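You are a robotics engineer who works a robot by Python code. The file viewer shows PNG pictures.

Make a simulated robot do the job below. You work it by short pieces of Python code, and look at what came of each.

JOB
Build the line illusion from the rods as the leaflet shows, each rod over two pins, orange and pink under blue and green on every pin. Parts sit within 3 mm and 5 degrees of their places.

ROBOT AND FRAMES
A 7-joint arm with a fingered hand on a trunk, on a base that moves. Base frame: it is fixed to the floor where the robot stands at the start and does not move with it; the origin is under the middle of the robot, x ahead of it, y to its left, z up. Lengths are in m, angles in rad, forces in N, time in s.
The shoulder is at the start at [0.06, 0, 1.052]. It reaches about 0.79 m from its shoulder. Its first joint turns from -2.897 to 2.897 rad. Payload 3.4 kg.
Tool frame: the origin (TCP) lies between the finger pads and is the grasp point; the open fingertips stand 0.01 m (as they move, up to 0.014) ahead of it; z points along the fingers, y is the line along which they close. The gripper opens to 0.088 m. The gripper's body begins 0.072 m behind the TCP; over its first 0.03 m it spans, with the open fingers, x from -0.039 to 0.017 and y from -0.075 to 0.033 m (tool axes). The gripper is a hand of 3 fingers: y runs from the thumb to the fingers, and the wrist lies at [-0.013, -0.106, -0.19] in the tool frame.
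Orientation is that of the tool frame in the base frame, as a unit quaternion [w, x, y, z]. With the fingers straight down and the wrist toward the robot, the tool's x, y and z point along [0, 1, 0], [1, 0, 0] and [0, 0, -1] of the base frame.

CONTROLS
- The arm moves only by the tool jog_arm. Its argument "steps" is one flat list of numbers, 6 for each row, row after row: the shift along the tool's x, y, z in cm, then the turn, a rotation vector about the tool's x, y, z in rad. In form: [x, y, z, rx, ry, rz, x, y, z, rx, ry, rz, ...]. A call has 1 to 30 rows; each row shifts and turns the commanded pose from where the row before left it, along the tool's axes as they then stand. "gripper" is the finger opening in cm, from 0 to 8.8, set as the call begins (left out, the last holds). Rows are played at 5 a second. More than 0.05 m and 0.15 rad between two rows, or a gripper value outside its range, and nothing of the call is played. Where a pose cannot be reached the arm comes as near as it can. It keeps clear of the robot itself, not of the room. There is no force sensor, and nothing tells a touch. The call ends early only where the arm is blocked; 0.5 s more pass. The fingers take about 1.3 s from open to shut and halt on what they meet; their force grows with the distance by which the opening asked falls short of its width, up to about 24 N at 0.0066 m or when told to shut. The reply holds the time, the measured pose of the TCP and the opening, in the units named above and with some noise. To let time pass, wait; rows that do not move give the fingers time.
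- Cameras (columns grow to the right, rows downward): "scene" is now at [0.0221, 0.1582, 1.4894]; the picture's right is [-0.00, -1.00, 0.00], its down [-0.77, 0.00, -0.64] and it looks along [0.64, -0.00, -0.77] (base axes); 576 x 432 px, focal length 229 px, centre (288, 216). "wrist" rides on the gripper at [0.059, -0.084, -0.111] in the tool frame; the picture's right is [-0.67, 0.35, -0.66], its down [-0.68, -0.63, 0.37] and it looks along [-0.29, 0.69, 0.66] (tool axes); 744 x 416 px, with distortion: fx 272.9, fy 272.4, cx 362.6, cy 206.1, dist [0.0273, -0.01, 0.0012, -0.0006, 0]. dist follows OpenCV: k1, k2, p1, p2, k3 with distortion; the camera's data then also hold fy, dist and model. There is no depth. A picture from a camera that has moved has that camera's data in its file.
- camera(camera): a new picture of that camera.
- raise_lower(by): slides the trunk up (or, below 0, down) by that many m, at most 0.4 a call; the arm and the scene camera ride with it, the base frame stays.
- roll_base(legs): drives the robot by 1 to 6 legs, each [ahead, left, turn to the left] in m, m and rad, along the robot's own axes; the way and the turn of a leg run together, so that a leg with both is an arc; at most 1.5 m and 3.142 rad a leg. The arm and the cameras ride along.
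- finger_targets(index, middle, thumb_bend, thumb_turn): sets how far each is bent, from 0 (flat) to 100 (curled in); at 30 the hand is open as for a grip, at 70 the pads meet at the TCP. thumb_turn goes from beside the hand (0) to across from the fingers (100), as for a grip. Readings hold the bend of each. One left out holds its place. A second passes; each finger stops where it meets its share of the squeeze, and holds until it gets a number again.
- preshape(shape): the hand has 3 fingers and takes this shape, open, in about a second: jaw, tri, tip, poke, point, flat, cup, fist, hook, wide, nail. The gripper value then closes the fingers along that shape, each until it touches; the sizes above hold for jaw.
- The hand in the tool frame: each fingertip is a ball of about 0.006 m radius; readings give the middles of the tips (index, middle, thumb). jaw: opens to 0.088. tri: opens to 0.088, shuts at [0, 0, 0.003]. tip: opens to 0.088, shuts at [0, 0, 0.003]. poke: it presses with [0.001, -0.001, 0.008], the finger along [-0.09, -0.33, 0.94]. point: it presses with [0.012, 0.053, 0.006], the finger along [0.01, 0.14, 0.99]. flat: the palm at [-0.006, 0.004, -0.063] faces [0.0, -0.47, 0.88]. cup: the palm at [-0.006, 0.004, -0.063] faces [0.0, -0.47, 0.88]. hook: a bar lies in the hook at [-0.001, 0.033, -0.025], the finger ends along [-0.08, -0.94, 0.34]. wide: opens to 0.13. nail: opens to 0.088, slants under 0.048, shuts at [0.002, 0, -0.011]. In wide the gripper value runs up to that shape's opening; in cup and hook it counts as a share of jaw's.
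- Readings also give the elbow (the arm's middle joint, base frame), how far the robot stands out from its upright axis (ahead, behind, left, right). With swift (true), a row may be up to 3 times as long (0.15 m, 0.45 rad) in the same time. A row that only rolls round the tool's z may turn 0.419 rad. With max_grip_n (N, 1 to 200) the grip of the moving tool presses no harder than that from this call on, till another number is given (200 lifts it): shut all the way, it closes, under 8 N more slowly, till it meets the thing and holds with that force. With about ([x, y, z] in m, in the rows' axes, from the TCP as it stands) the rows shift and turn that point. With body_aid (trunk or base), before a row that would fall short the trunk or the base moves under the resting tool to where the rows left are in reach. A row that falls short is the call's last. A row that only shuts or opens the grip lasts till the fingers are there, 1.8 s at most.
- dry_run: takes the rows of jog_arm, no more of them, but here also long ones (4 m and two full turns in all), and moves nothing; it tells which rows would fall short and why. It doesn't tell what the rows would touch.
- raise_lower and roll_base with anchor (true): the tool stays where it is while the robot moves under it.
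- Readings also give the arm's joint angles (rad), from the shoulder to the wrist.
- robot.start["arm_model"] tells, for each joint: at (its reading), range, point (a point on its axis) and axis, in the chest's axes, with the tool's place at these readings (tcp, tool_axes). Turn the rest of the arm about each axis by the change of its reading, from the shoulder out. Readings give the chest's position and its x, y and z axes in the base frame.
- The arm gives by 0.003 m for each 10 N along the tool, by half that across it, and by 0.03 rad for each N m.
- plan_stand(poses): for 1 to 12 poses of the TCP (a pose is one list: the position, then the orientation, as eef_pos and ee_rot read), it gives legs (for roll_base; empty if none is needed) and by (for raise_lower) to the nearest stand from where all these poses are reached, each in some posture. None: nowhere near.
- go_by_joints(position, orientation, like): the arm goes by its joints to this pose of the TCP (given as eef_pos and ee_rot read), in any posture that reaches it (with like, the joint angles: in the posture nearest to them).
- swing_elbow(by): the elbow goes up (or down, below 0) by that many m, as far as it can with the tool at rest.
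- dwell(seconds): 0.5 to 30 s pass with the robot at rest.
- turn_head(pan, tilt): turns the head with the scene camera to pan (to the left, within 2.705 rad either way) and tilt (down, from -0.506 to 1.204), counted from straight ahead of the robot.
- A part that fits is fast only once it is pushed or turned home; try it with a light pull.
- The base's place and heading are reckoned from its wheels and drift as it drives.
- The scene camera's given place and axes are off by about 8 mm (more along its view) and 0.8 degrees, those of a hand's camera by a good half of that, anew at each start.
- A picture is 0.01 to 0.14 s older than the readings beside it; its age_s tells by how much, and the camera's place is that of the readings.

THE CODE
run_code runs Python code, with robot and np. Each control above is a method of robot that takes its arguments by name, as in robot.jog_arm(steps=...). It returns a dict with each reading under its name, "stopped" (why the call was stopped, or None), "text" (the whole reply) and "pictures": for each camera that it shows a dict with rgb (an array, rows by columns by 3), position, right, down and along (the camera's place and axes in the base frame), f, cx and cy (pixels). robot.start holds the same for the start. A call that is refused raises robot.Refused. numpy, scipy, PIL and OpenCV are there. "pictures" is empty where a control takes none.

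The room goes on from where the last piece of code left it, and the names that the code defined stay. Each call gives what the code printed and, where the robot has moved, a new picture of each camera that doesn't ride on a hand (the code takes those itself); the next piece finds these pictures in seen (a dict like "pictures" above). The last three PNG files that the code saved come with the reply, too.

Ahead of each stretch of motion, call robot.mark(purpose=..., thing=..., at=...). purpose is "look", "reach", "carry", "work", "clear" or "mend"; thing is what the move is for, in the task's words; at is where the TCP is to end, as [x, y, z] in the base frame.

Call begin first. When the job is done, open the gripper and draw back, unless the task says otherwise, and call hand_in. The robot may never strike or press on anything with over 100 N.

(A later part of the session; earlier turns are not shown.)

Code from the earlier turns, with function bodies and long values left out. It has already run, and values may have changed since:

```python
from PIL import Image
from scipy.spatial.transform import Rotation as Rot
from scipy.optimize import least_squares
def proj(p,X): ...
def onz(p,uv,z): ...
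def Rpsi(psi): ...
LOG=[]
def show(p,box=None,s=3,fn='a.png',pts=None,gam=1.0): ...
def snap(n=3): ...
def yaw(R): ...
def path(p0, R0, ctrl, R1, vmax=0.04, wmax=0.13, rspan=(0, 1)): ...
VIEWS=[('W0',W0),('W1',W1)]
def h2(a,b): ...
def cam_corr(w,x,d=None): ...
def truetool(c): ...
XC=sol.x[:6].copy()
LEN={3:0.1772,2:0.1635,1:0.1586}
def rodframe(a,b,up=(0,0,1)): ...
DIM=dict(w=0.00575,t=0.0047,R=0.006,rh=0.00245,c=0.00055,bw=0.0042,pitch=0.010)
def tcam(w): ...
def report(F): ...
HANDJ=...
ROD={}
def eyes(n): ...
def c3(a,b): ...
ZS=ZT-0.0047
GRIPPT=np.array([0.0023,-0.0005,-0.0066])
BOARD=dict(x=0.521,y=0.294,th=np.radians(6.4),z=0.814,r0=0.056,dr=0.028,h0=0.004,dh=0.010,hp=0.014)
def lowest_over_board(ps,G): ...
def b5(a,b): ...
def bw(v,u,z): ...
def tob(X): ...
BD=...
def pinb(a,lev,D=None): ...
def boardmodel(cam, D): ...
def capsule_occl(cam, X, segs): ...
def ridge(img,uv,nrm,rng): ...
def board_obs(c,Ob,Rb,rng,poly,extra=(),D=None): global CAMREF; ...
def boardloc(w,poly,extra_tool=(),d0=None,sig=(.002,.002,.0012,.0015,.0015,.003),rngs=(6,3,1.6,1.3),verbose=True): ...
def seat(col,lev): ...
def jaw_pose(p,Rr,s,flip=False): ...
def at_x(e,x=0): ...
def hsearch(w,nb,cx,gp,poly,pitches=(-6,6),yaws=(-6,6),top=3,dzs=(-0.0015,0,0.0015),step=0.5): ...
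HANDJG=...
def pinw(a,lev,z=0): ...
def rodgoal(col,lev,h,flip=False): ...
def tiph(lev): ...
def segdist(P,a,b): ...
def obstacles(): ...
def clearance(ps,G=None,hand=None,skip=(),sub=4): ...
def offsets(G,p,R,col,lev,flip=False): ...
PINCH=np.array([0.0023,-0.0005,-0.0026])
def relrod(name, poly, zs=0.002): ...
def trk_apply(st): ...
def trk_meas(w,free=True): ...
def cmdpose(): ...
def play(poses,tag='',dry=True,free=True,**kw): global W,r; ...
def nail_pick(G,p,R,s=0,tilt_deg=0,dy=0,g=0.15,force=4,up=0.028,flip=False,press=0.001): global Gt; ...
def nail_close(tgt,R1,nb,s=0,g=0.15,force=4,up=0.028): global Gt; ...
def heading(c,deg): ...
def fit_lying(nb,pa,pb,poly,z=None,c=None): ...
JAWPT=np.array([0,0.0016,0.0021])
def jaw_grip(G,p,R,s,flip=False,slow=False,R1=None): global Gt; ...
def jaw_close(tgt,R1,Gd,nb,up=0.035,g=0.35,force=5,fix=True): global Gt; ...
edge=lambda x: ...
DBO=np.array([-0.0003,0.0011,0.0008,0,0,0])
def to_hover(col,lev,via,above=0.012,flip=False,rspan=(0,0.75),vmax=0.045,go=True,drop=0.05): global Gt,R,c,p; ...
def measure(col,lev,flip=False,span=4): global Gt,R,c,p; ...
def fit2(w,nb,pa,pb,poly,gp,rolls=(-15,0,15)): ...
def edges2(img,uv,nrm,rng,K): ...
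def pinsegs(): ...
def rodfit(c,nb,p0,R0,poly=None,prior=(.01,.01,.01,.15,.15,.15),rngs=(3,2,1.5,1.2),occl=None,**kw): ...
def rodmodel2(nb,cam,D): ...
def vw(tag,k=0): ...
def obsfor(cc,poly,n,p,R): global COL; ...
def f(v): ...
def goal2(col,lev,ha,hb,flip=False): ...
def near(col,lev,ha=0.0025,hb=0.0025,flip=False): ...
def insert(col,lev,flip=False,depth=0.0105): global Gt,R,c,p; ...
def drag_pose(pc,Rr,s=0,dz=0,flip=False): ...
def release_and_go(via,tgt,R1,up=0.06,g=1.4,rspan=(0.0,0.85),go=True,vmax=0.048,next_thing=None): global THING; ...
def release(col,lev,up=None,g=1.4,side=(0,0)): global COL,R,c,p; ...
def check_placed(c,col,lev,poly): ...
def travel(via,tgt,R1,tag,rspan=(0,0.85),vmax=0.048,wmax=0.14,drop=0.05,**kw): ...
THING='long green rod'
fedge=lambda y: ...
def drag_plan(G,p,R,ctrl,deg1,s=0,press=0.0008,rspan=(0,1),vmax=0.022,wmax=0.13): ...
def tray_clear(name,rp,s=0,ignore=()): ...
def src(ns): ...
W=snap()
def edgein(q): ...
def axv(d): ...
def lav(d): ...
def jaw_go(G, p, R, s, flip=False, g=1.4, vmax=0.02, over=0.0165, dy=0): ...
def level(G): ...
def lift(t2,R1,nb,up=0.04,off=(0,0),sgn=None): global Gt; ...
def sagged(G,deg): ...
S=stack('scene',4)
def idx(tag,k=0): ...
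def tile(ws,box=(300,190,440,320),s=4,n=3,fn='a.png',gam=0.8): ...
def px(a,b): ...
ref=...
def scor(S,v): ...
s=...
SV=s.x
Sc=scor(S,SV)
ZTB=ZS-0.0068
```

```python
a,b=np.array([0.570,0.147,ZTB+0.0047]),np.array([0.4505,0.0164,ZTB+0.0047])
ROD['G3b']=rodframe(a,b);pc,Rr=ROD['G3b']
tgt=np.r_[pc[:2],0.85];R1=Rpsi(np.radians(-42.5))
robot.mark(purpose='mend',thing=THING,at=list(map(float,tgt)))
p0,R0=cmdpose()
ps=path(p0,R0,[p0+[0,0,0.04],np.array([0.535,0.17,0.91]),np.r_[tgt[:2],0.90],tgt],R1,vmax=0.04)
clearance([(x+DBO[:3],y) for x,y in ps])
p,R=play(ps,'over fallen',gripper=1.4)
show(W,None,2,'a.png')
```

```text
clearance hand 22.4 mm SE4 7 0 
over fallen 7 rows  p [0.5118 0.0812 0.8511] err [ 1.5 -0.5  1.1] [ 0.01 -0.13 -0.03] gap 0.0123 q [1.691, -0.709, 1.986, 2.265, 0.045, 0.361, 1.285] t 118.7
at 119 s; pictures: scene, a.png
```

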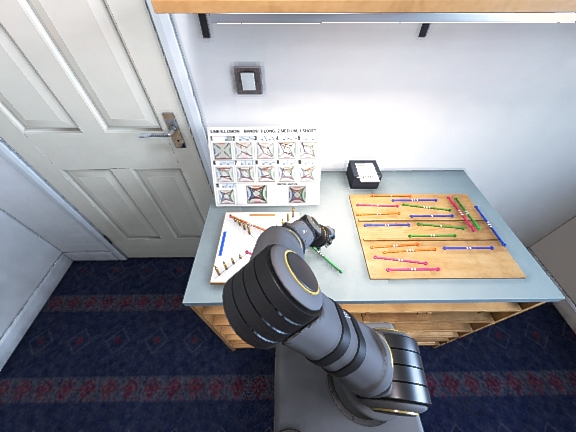

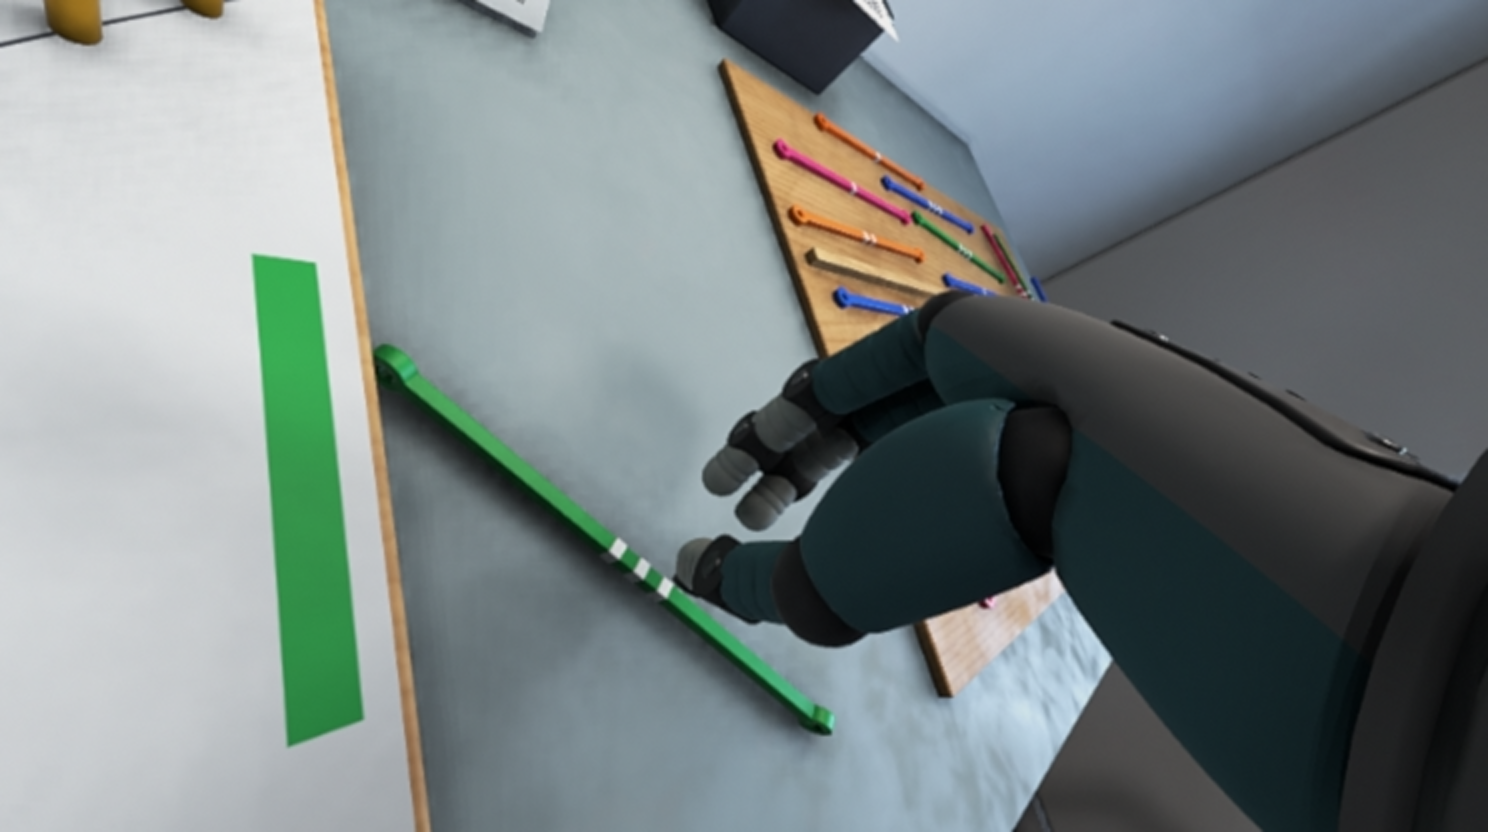

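```python
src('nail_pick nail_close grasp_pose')
print(PINCH,GRIPPT,DIM)
print(LOG[36][1]['fingertips'],LOG[36][1]['finger_gap'],LOG[37][1]['fingertips'],LOG[3][1]['fingertips'],LOG[3][1]['finger_gap'])
print('P0 s',np.linalg.norm((rodgoal('P',0,0)[0]-np.array([0.4649,0.2915,0]))[:2]),'O0 s',np.linalg.norm((rodgoal('O',0,0)[0]-np.array([0.58,0.3,0]))[:2]))
c=cam_corr(W,XC);a,b=onz(c,[h2(394,363),h2(822,720)],ZTB+0.006);print(a,b,np.linalg.norm(a-b))
pc,Rr=rodframe(a,b);best=None
Rs=Rr@Rot.from_rotvec([np.pi/2,0,0]).as_matrix()
F=rodfit(c,3,pc+Rs[:,2]*0.00235,Rs,HANDJ,prior=(.01,.01,.01,.1,.1,.1),rngs=(4,3,2,1.3));report(F);print(F['R'])
show(W,(170,150,440,390),5,'a.png',pts=F['uv'],gam=0.7)
```

```text
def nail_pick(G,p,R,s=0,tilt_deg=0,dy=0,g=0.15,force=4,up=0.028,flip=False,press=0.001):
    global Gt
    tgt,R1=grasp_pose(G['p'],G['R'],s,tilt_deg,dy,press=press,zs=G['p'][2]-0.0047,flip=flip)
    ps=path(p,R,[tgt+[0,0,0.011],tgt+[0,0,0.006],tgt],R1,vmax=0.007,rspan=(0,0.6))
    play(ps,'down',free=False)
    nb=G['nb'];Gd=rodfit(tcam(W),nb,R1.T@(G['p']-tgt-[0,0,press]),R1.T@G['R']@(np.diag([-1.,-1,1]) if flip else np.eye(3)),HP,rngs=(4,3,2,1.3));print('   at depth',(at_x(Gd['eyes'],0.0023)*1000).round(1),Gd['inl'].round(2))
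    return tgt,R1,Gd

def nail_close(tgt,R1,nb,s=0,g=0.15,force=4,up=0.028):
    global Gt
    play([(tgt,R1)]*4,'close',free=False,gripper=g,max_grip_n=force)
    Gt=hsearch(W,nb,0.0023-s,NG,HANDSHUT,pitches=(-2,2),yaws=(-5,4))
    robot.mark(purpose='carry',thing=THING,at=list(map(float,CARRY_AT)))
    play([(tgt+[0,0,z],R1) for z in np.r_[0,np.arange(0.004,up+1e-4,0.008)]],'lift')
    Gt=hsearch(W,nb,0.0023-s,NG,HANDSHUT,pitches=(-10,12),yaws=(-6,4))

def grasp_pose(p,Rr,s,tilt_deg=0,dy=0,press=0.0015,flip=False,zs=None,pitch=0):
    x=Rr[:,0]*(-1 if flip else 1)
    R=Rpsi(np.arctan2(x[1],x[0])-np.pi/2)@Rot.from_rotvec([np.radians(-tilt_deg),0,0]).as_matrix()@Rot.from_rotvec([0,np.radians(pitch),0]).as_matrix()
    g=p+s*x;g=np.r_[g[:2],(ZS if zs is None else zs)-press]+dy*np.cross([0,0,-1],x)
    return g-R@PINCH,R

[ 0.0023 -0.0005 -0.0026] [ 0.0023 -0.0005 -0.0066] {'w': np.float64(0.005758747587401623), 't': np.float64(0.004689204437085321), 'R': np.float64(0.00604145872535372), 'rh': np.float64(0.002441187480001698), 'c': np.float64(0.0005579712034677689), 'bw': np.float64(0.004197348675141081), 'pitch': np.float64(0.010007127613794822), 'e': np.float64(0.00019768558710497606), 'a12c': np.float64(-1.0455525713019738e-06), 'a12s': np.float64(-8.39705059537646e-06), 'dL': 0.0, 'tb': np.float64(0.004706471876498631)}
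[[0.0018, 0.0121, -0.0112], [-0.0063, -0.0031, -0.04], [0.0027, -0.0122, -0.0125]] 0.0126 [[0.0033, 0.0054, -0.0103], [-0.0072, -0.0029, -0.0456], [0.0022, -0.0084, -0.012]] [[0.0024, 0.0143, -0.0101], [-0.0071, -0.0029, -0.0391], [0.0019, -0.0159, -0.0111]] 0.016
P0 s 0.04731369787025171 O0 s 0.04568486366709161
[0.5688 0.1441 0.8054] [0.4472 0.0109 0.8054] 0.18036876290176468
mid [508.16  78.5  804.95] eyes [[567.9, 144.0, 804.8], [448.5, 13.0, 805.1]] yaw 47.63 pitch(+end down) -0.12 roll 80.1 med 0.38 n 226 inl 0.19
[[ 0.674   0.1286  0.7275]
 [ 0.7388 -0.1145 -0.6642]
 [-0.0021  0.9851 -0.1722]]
at 119 s; pictures: a.png
```

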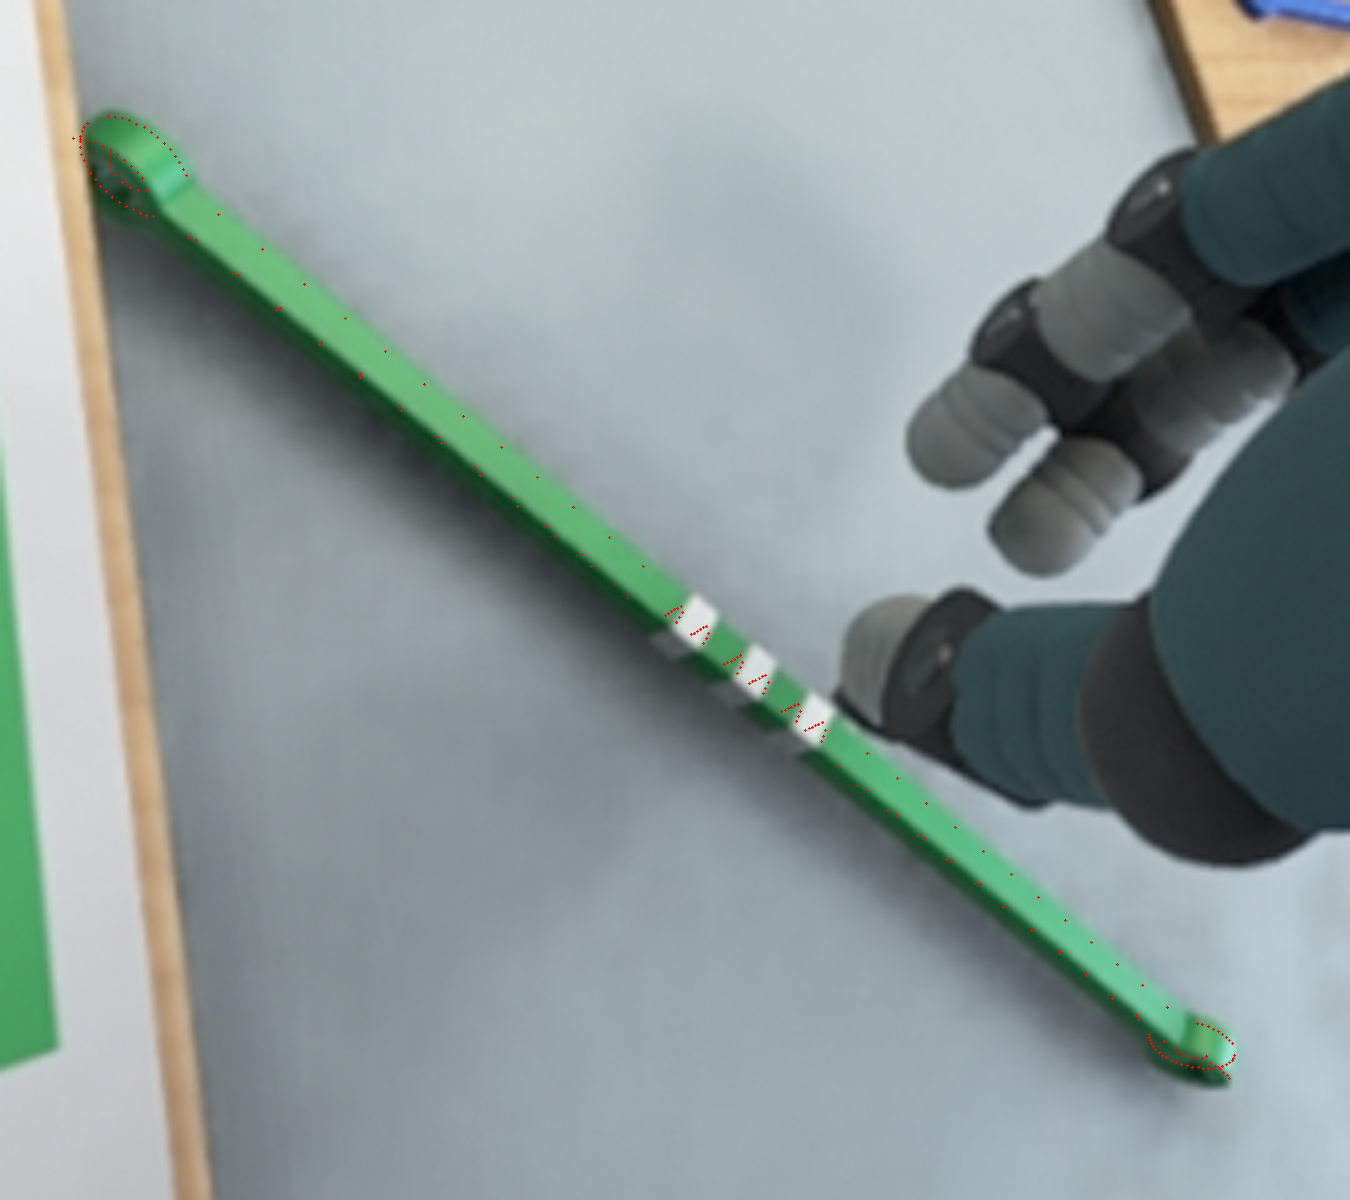

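```python
Rs=Rr@Rot.from_rotvec([np.pi/2,0,0]).as_matrix()
if Rs[:,2]@(c['position']-pc)<0: Rs=Rr@Rot.from_rotvec([-np.pi/2,0,0]).as_matrix()
F=rodfit(c,3,pc+Rs[:,2]*0.00235,Rs,HANDJ,prior=(.01,.01,.01,.1,.1,.1),rngs=(4,3,2,1.3));report(F);print(F['R']);FSIDE=F
show(W,(170,150,440,390),5,'a.png',pts=F['uv'],gam=0.7)
for i,col,cx,pr in[(22,'O',.045,(-2,12)),(23,'O',.045,(-2,12)),(24,'O',.045,(-2,12)),(35,'P',-.047,(-3,3)),(36,'P',-.047,(-12,2)),(37,'P',-.047,(-12,2)),(38,'P',-.047,(-13,2)),(49,'G',-.045,(-3,3)),(50,'G',-.045,(-12,2))]:
    COL=col;print(i,VIEWS[i][0],col);hsearch(VIEWS[i][1],3,cx,JAWPT,HANDJG,pitches=pr,yaws=(-4,4),dzs=(-.001,0,.001),step=1)
COL='G'
```

```text
mid [506.11  78.67 802.45] eyes [[566.3, 143.6, 801.1], [445.9, 13.7, 803.8]] yaw 47.18 pitch(+end down) -0.90 roll -88.6 med 0.18 n 226 inl 0.60
[[ 0.6797 -0.0236 -0.7331]
 [ 0.7334  0.0004  0.6798]
 [-0.0158 -0.9997  0.0176]]
22 lift O
mid [45.21  4.31  7.96] eyes [[133.2, 9.5, 17.1], [-42.8, -0.9, -1.2]] yaw 3.36 pitch(+end down) 5.94 roll -0.4 med 0.14 n 168 inl 0.97
    at pinch [0.  1.7 3.3]
23 O3 hover O
mid [45.16  3.04  8.85] eyes [[133.0, 5.4, 20.0], [-42.7, 0.7, -2.3]] yaw 1.52 pitch(+end down) 7.21 roll 0.6 med 0.15 n 162 inl 0.96
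    at pinch [0.  1.8 3.1]
24 O3 near O
mid [45.16  2.99  8.95] eyes [[133.0, 5.3, 20.3], [-42.7, 0.7, -2.4]] yaw 1.52 pitch(+end down) 7.36 roll 0.0 med 0.18 n 163 inl 0.95
    at pinch [0.  1.8 3.1]
35 close P
mid [-47.65   2.98   1.41] eyes [[40.9, -0.5, 1.7], [-136.2, 6.5, 1.1]] yaw -2.24 pitch(+end down) 0.20 roll -0.2 med 0.19 n 166 inl 0.90
    at pinch [0.  1.1 1.6]
36 lift P
mid [-47.72   1.12   4.51] eyes [[40.7, -0.6, -0.9], [-136.1, 2.9, 9.9]] yaw -1.13 pitch(+end down) -3.50 roll 0.9 med 0.13 n 173 inl 0.95
    at pinch [0.  0.2 1.6]
37 P0 hover P
mid [-47.36   0.47  10.48] eyes [[40.1, 0.1, -3.8], [-134.8, 0.8, 24.8]] yaw -0.23 pitch(+end down) -9.28 roll -2.7 med 0.16 n 183 inl 0.86
    at pinch [0.  0.3 2.7]
38 P0 near P
mid [-47.19   0.68  10.52] eyes [[40.1, -0.8, -4.7], [-134.5, 2.1, 25.8]] yaw -0.96 pitch(+end down) -9.91 roll -3.2 med 0.16 n 183 inl 0.85
    at pinch [ 0.  -0.1  2.3]
49 close G
mid [-45.29   3.28   1.49] eyes [[43.2, -0.4, 0.8], [-133.8, 6.9, 2.2]] yaw -2.35 pitch(+end down) -0.46 roll -0.9 med 0.18 n 160 inl 0.91
    at pinch [0.  1.4 1.1]
50 lift G
mid [-45.21   3.19   7.41] eyes [[42.5, -1.1, -4.2], [-132.9, 7.5, 19.0]] yaw -2.82 pitch(+end down) -7.54 roll -3.2 med 0.24 n 162 inl 0.81
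    at pinch [0.  1.  1.4]
at 119 s; pictures: a.png
```

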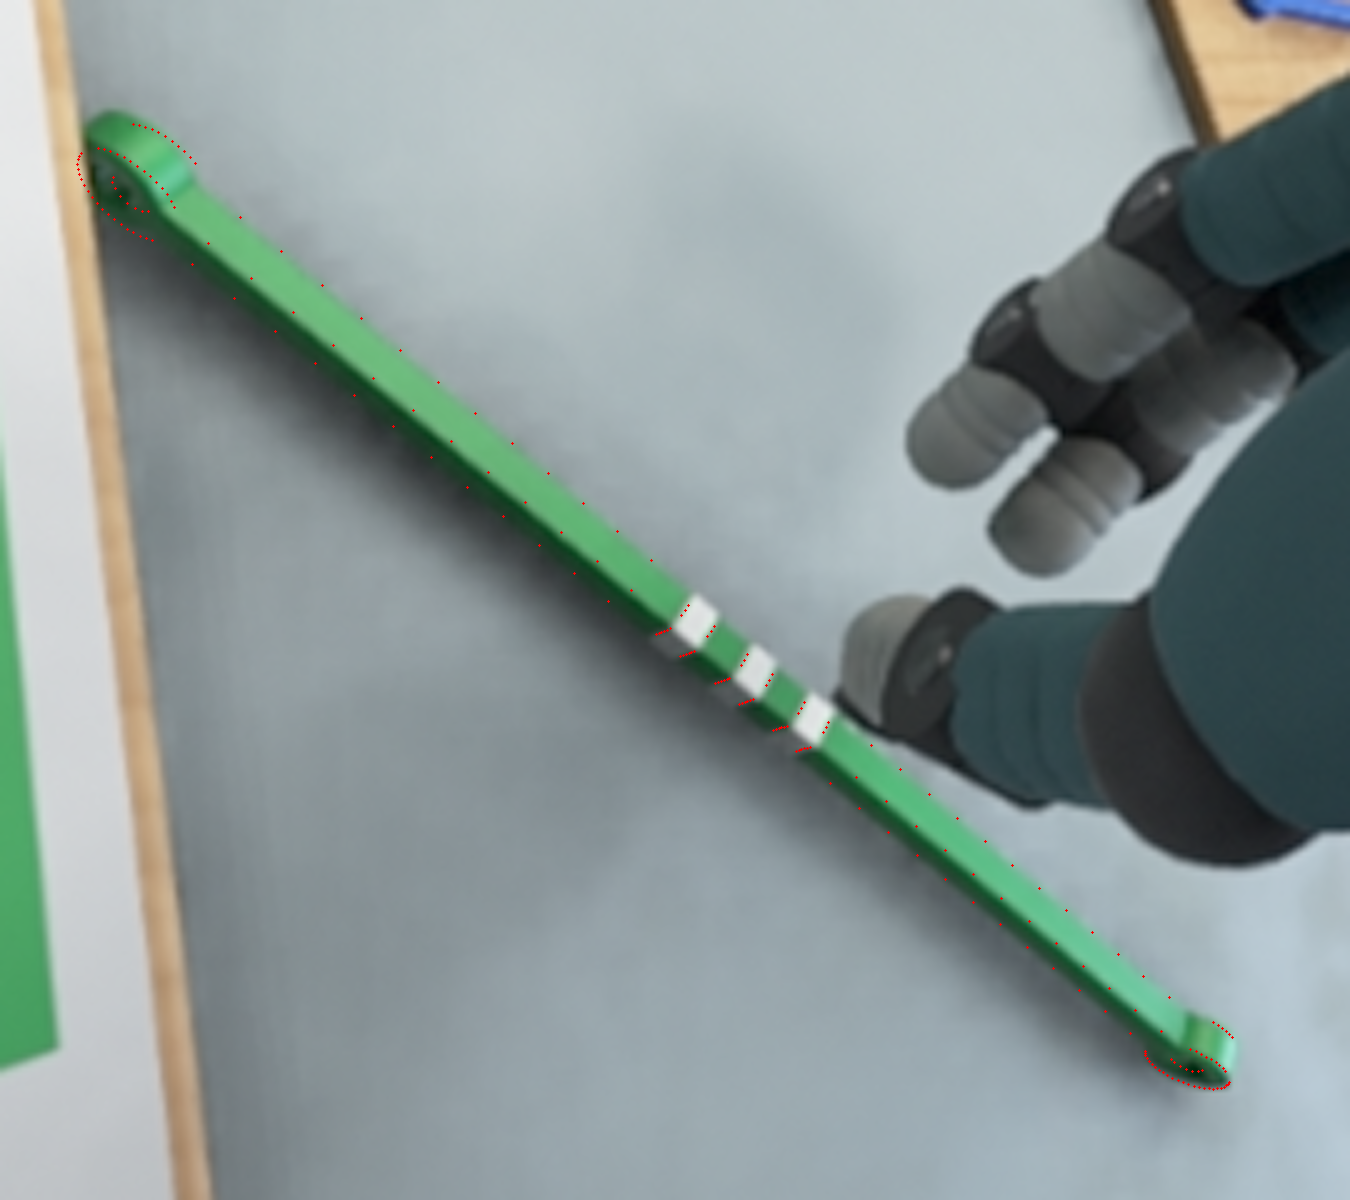

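```python
best=None
for dz in(0,0.001,0.002):
  for dy in(-0.001,0,0.001):
    for dx in(-0.001,0.0005,0.002):
      F=rodfit(c,3,pc+Rs[:,2]*(0.00235+dy)+[0,0,dz]+Rs[:,0]*dx,Rs,HANDJ,prior=(.003,.001,.003,.005,.02,.001),rngs=(2.5,1.6,1.3))
      if best is None or F['inl']>best['inl']: best=F
F=FSIDE=best;report(F);show(W,(170,150,440,390),5,'a.png',pts=F['uv'],gam=0.7)
cb=boardloc(W,HANDJ,d0=DBO);print(tob(F['eyes']+cb['d'][:3]))
```

```text
mid [505.87  80.26 804.71] eyes [[565.5, 145.8, 804.7], [446.2, 14.8, 804.8]] yaw 47.66 pitch(+end down) -0.02 roll -90.0 med 0.14 n 226 inl 0.65
  board d [ 0.1  2.5  0.4  0.2  0.  -0.8] n 41 med 0.12 inl 1.00
[[ 0.1501  0.0277 -0.0128]
 [ 0.2682 -0.1044 -0.0127]]
at 119 s; pictures: a.png
```

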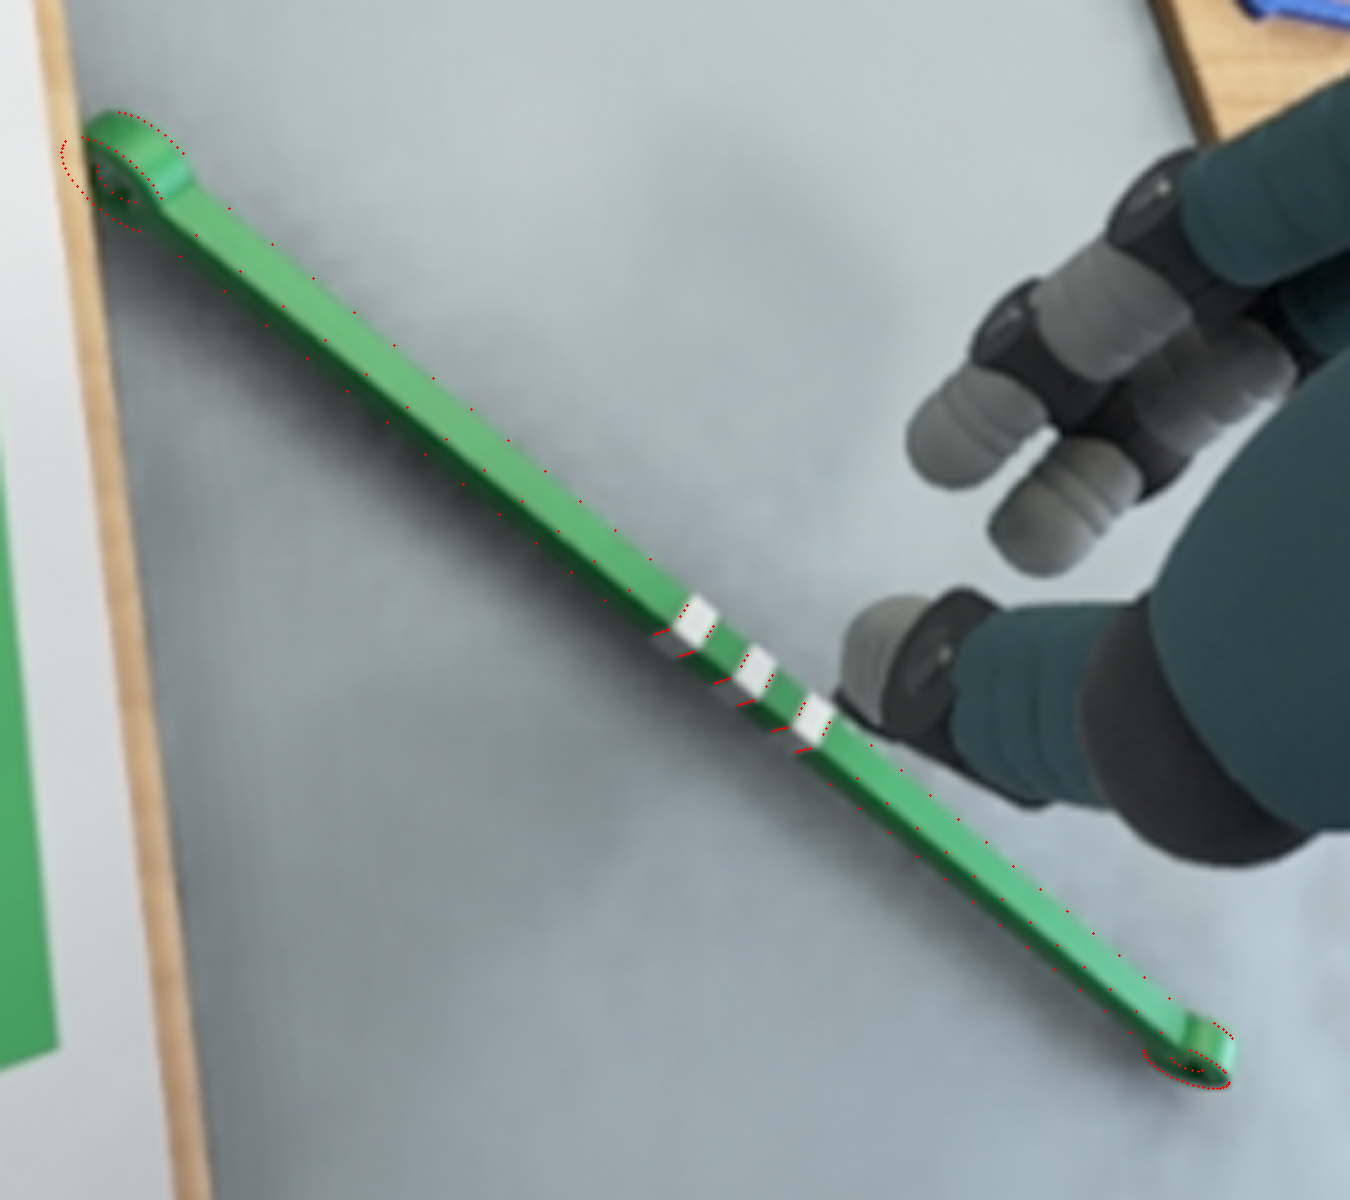

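```python
c=cam_corr(W,XC);p,R=truetool(c)
pcs=F['p']-F['R'][:,2]*0.00235;x=F['R'][:,0].copy();x[2]=0;x/=np.linalg.norm(x)
ptop,Rtop=rodframe(pcs+x+[0,0,0.00288],pcs-x+[0,0,0.00288])
R1=jaw_pose(ptop,Rtop,0)[1];tgt=ptop+0.037*x-R1@np.array([0,0.0012,0.0030])
ps=path(p,R,[np.r_[tgt[:2],p[2]-0.005],tgt+[0,0,0.025],tgt+[0,0,0.012]],R1,vmax=0.02,rspan=(0,0.8))+[(tgt+[0,0,z],R1) for z in(0.006,0.002,0)]
robot.mark(purpose='mend',thing=THING,at=list(map(float,tgt)))
clearance([(q+DBO[:3],y) for q,y in ps])
p,R=play(ps,'side down')
Gs=rodfit(tcam(W),3,R1.T@(F['p']-tgt),R1.T@F['R'],HANDJ,rngs=(4,3,2,1.3),prior=(.003,.003,.003,.005,.01,.002));report(Gs);print(at_x(Gs['eyes'])*1000)
show(W,(200,100,560,416),4,'a.png',pts=Gs['uv'],gam=0.7)
```

```text
clearance hand 45.4 mm SE4 10 5 
side down 6 rows  p [0.5305 0.107  0.8103] err [-1.1  0.1 -0.3] [-0.01  0.05  0.16] gap 0.0123 q [1.826, -0.86, 2.159, 2.128, 0.131, 0.342, 1.314] t 120.5
mid [-35.74  -1.49   5.91] eyes [[52.9, -1.7, 6.0], [-124.3, -1.2, 5.8]] yaw -0.16 pitch(+end down) 0.05 roll 89.9 med 0.15 n 149 inl 0.50
[-0.     -1.5905  5.9443]
at 121 s; pictures: scene, a.png
```

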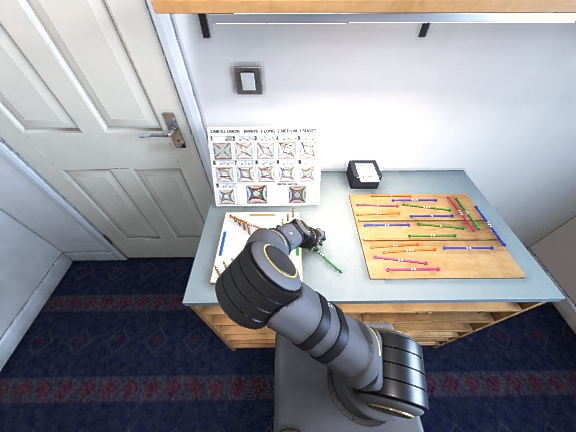

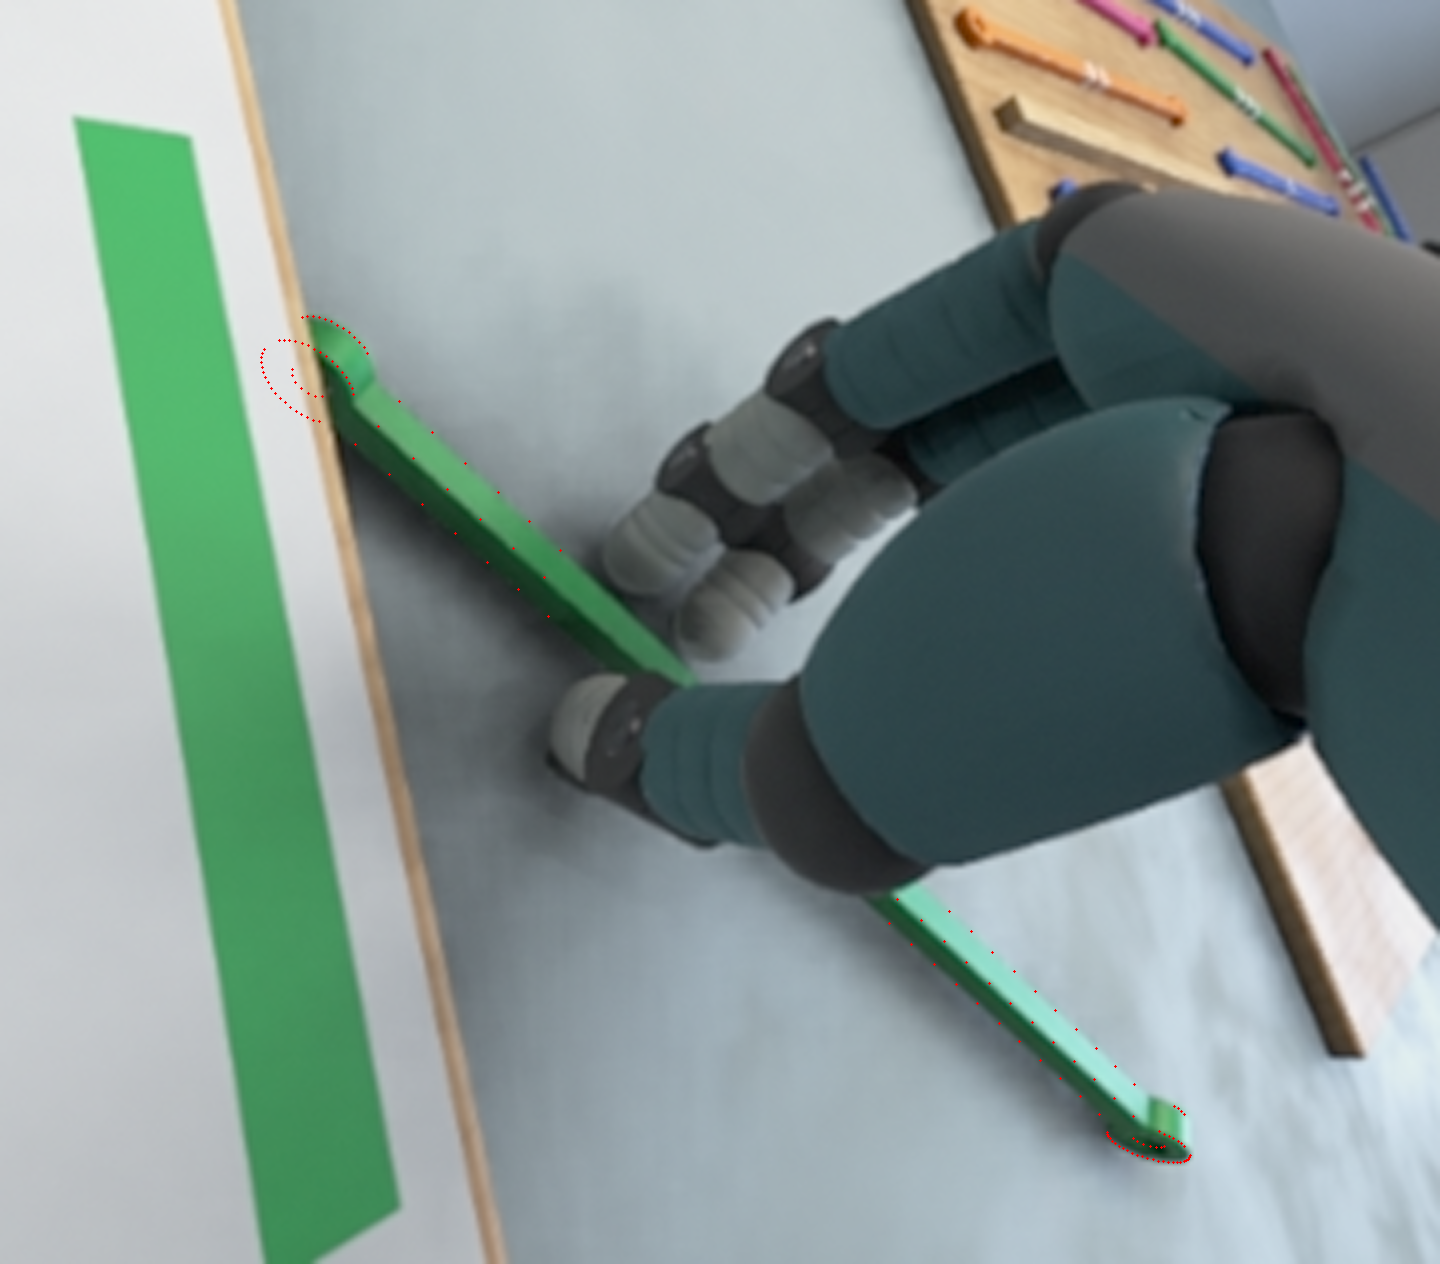

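```python
p,R=play([(tgt,R1)]*4,'side close',gripper=0.2,max_grip_n=7)
def sidefit(G0,poly,yaws=(-3,-1.5,0,1.5),pitches=(0,)):
    best=None;a=at_x(G0['eyes'])
    for ya in yaws:
      for pi in pitches:
        for dy in(-0.001,0,0.001):
            Q=Rot.from_euler('zy',[ya,-pi],degrees=True).as_matrix()
            F=rodfit(tcam(W),3,a+[0,dy,0]+Q@(G0['p']-a),Q@G0['R'],poly,rngs=(3,2,1.3),prior=(.002,.002,.002,.1,.03,.03))
            if best is None or F['inl']>best['inl']: best=F
    report(best);print(at_x(best['eyes'])*1000);return best
Gs=sidefit(Gs,HANDJG)
show(W,(200,100,560,416),4,'a.png',pts=Gs['uv'],gam=0.7)
```

```text
side close 3 rows  p [0.5308 0.107  0.8099] err [-0.9  0.1 -0.7] [-0.04  0.08  0.17] gap 0.0041 q [1.826, -0.862, 2.159, 2.128, 0.133, 0.34, 1.316] t 121.5
mid [-35.44  -0.67   4.72] eyes [[53.2, -0.9, 4.2], [-124.0, -0.5, 5.2]] yaw -0.14 pitch(+end down) -0.32 roll 88.1 med 0.18 n 155 inl 0.51
[ 0.     -0.7496  4.5151]
at 122 s; pictures: scene, a.png
```

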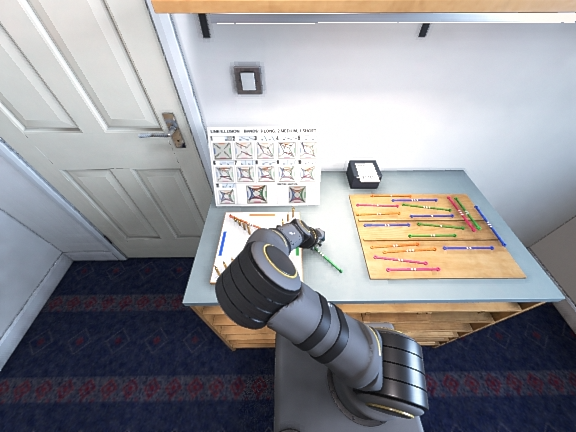

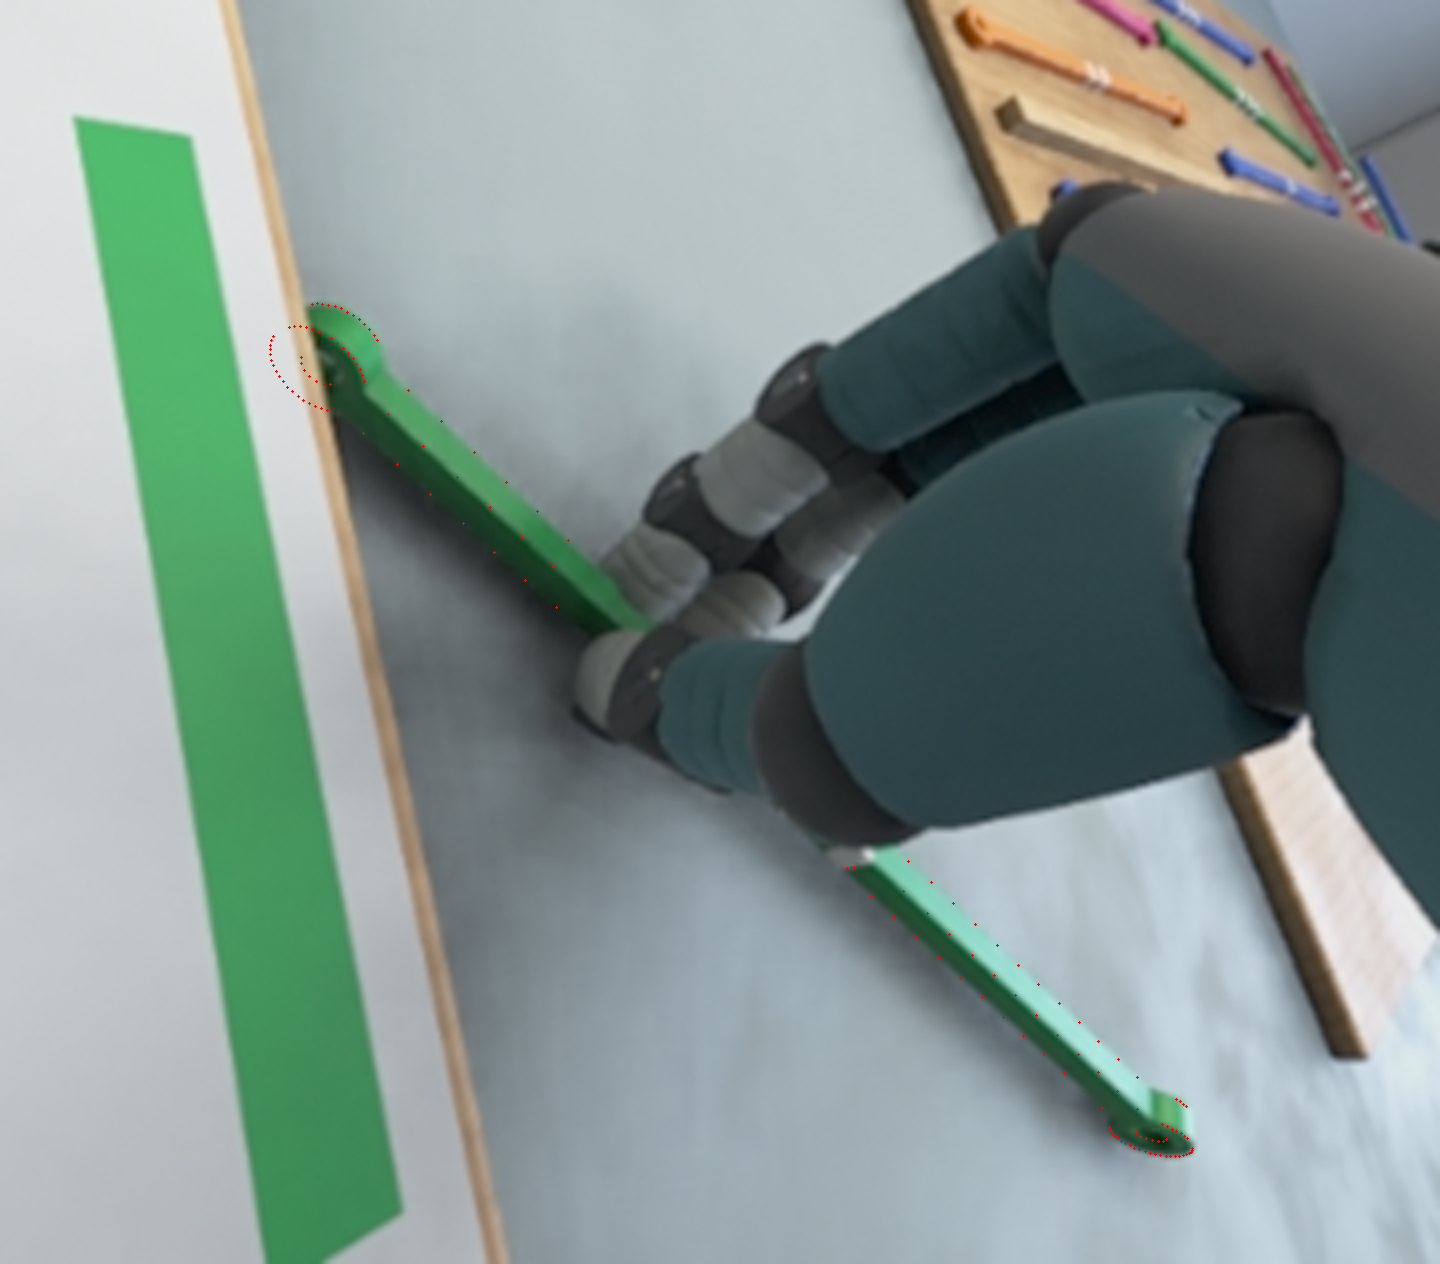

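```python
cb=boardloc(W,HANDJG,d0=DBO);pB,RB=truetool(cb);print(pB-p)
Ec=(Gs['eyes']-0.00235*Gs['R'][:,2])          # centre line of the eyes, tool frame
Ew=Ec@RB.T+pB;print(tob(Ew))
v0,u0,_=tob(Ew)[0];zt=BOARD['z']-0.0185
def pose_from(e1,e2old,z2):
    d=e2old-e1;d[2]=0;d/=np.linalg.norm(d);dz=z2-e1[2];e2=e1+d*np.sqrt(LEN[3]**2-dz*dz)+[0,0,dz]
    pr,Rr=rodframe(e1,e2);xt=(Ec[0]-Ec[1])/np.linalg.norm(Ec[0]-Ec[1]);yt=np.cross([0,0,-1],xt);yt/=np.linalg.norm(yt);Rt=np.c_[xt,yt,np.cross(xt,yt)]
    Rq=Rr@Rt.T;return pr-Rq@Ec.mean(0),Rq,e2
ps=[(pB,RB)];e2=Ew[1];zb=BOARD['z']
for v,u,z in[(v0+0.001,u0-0.001,zb-0.006),(v0+0.002,u0-0.001,zb+0.006),(v0-0.001,u0,zb+0.013),(v0-0.012,u0+0.003,zb+0.014),(0.1275,u0+0.006,zb+0.012),(0.126,u0+0.006,zb+0.008),(0.126,u0+0.006,zb+0.0062)]:
    q,Rq,e2=pose_from(bw(v,u,z),e2,Ew[1][2]+0.001);ps.append((q,Rq))
for q,Rq in ps: print(q.round(4),round(yaw(Rq),1),np.degrees(np.arcsin(Rq[2,0])).round(1))
clearance(ps)
robot.mark(purpose='mend',thing=THING,at=list(map(float,ps[-1][0])))
p,R=play(ps,'end on board')
Gs=sidefit(Gs,HANDJG,pitches=(-1,0,1))
cb=boardloc(W,HANDJG,[tuple(Gs['eyes'])],d0=DBO);pB,RB=truetool(cb);Ec=(Gs['eyes']-0.00235*Gs['R'][:,2]);print(tob(Ec@RB.T+pB))
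show(W,(200,100,560,416),4,'a.png',pts=np.r_[Gs['uv'],cb['uvb']],gam=0.7)
```

```text
board d [ 0.8  1.2  0.9 -0.1  0.  -0.1] n 37 med 0.12 inl 0.97
[0.0008 0.0012 0.0009]
[[ 0.1522  0.0304 -0.0113]
 [ 0.2703 -0.1017 -0.0125]]
[0.5316 0.1082 0.8108] -42.5 0.1
[0.5306 0.107  0.8148] -42.5 1.5
[0.5305 0.1062 0.8232] -42.8 5.3
[0.5316 0.109  0.828 ] -42.3 7.6
[0.5347 0.119  0.8287] -40.4 8.0
[0.5379 0.1306 0.8273] -38.2 7.3
[0.538  0.1319 0.8246] -37.8 6.0
[0.538  0.1319 0.8233] -37.8 5.4
  clearance hand 45.0 mm SE4 10 0 
end on board 7 rows  p [0.5383 0.1322 0.8219] err [ 0.3  0.3 -1.5] [ 0.18 -0.08 -0.3 ] gap 0.0036 q [1.791, -0.798, 2.149, 2.161, 0.133, 0.237, 1.288] t 123.5
mid [-35.38  -1.22   5.31] eyes [[53.2, -0.7, 4.5], [-124.0, -1.7, 6.1]] yaw 0.32 pitch(+end down) -0.51 roll 88.5 med 0.15 n 159 inl 0.61
[ 0.     -1.0225  4.9998]
  board d [-0.8  0.7  1.5 -0.3 -0.2 -0.8] n 106 med 0.12 inl 0.98
[[ 0.1249  0.036   0.0059]
 [ 0.2522 -0.086  -0.0121]]
at 124 s; pictures: scene, a.png
```

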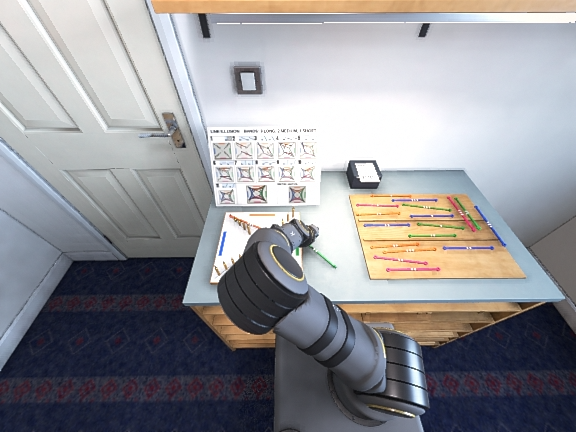

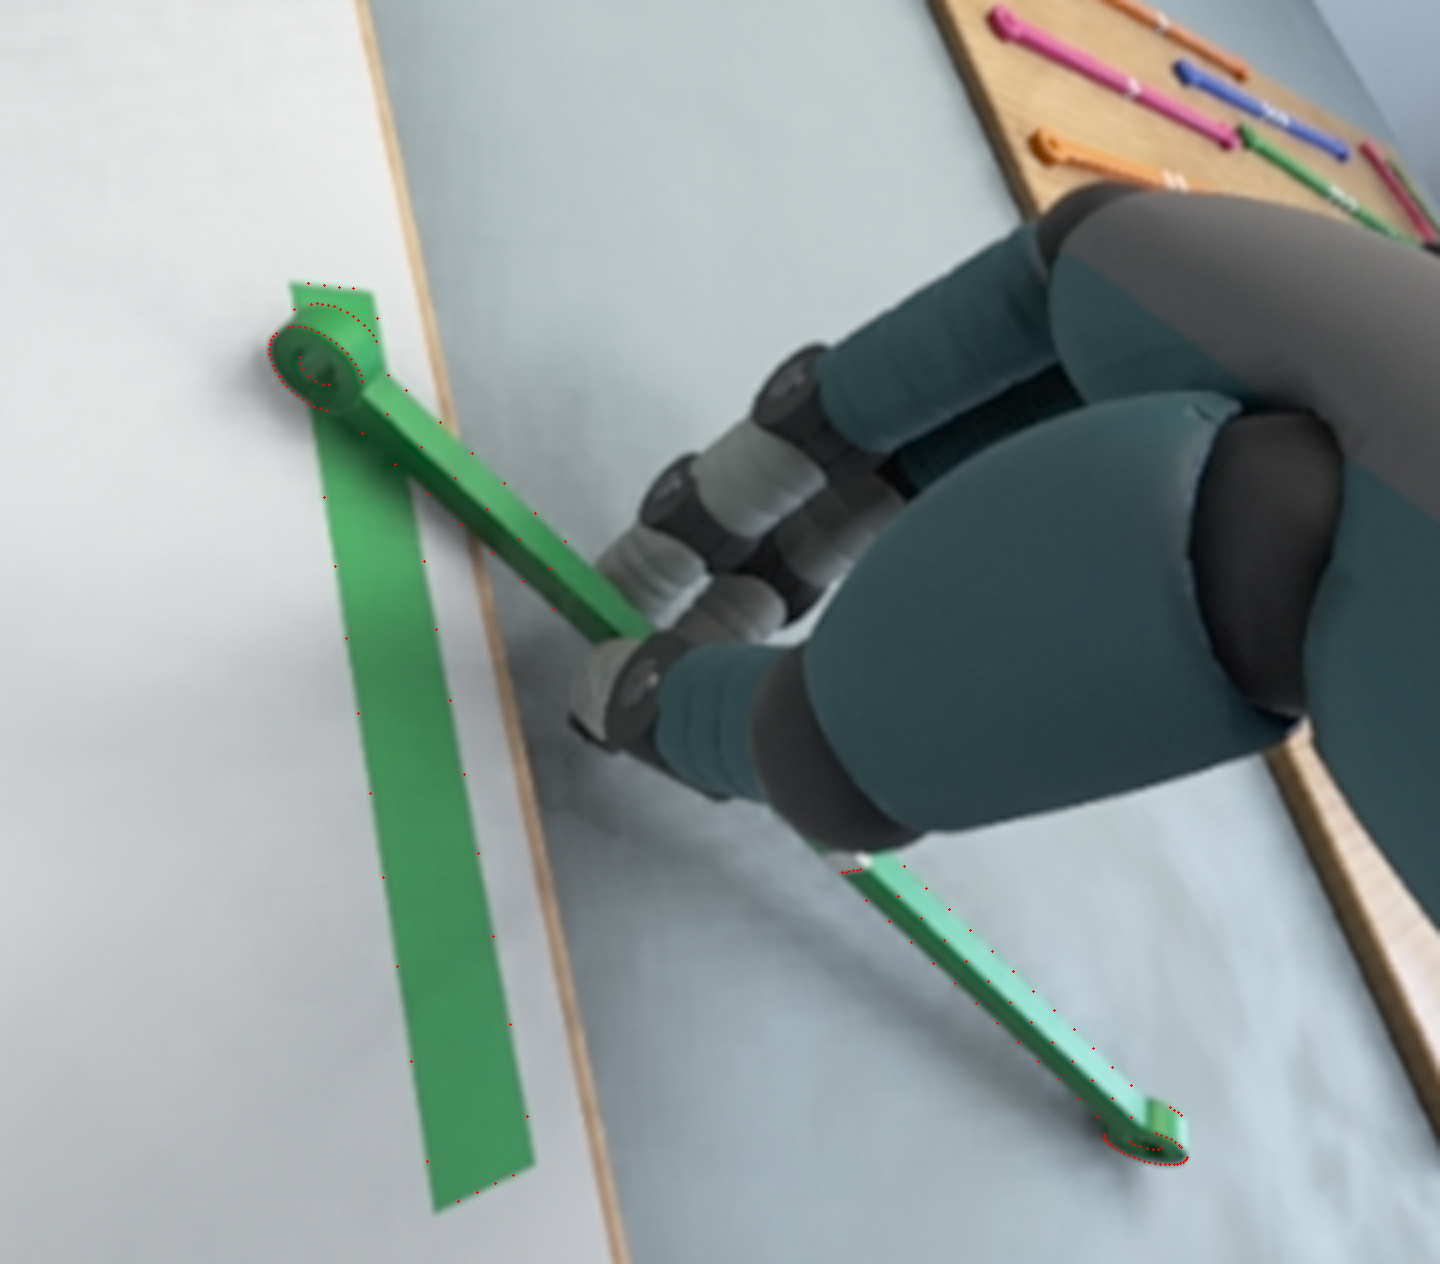

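```python
Wn=snap(6)
A=show(Wn,(258,165,308,215),14,None,gam=0.55);B=show(VIEWS[49][1],(275,178,325,228),14,None,gam=0.7)
Image.fromarray(np.hstack([A,B])).save('a.png')
```

```text
at 124 s; pictures: a.png
```

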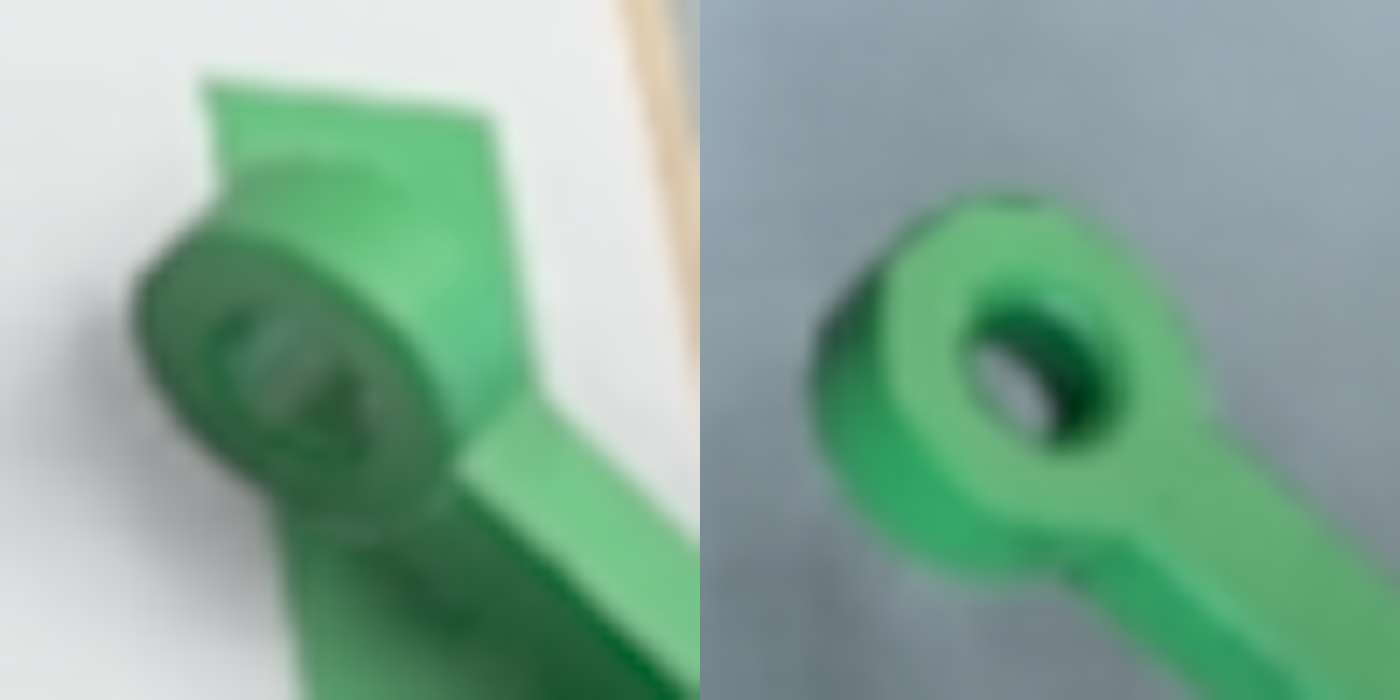

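```python
p0,R0=cmdpose();yv=R0[:,1]
ps=[(p0,R0)]*4+[(p0+yv*a+[0,0,b],R0) for a,b in[(0.004,0.0003),(0.0075,0.0008),(0.0105,0.002),(0.012,0.0026)]]
robot.mark(purpose='mend',thing=THING,at=list(map(float,ps[-1][0])))
p,R=play(ps,'tip over',gripper=1.8)
show(W,(200,100,560,416),4,'a.png',gam=0.7)
```

```text
tip over 7 rows  p [0.547  0.1242 0.8231] err [ 0.7  0.5 -1.6] [ 0.1  -0.12 -0.22] gap 0.0161 q [1.84, -0.789, 2.159, 2.145, 0.126, 0.23, 1.258] t 126.4
at 126 s; pictures: scene, a.png
```

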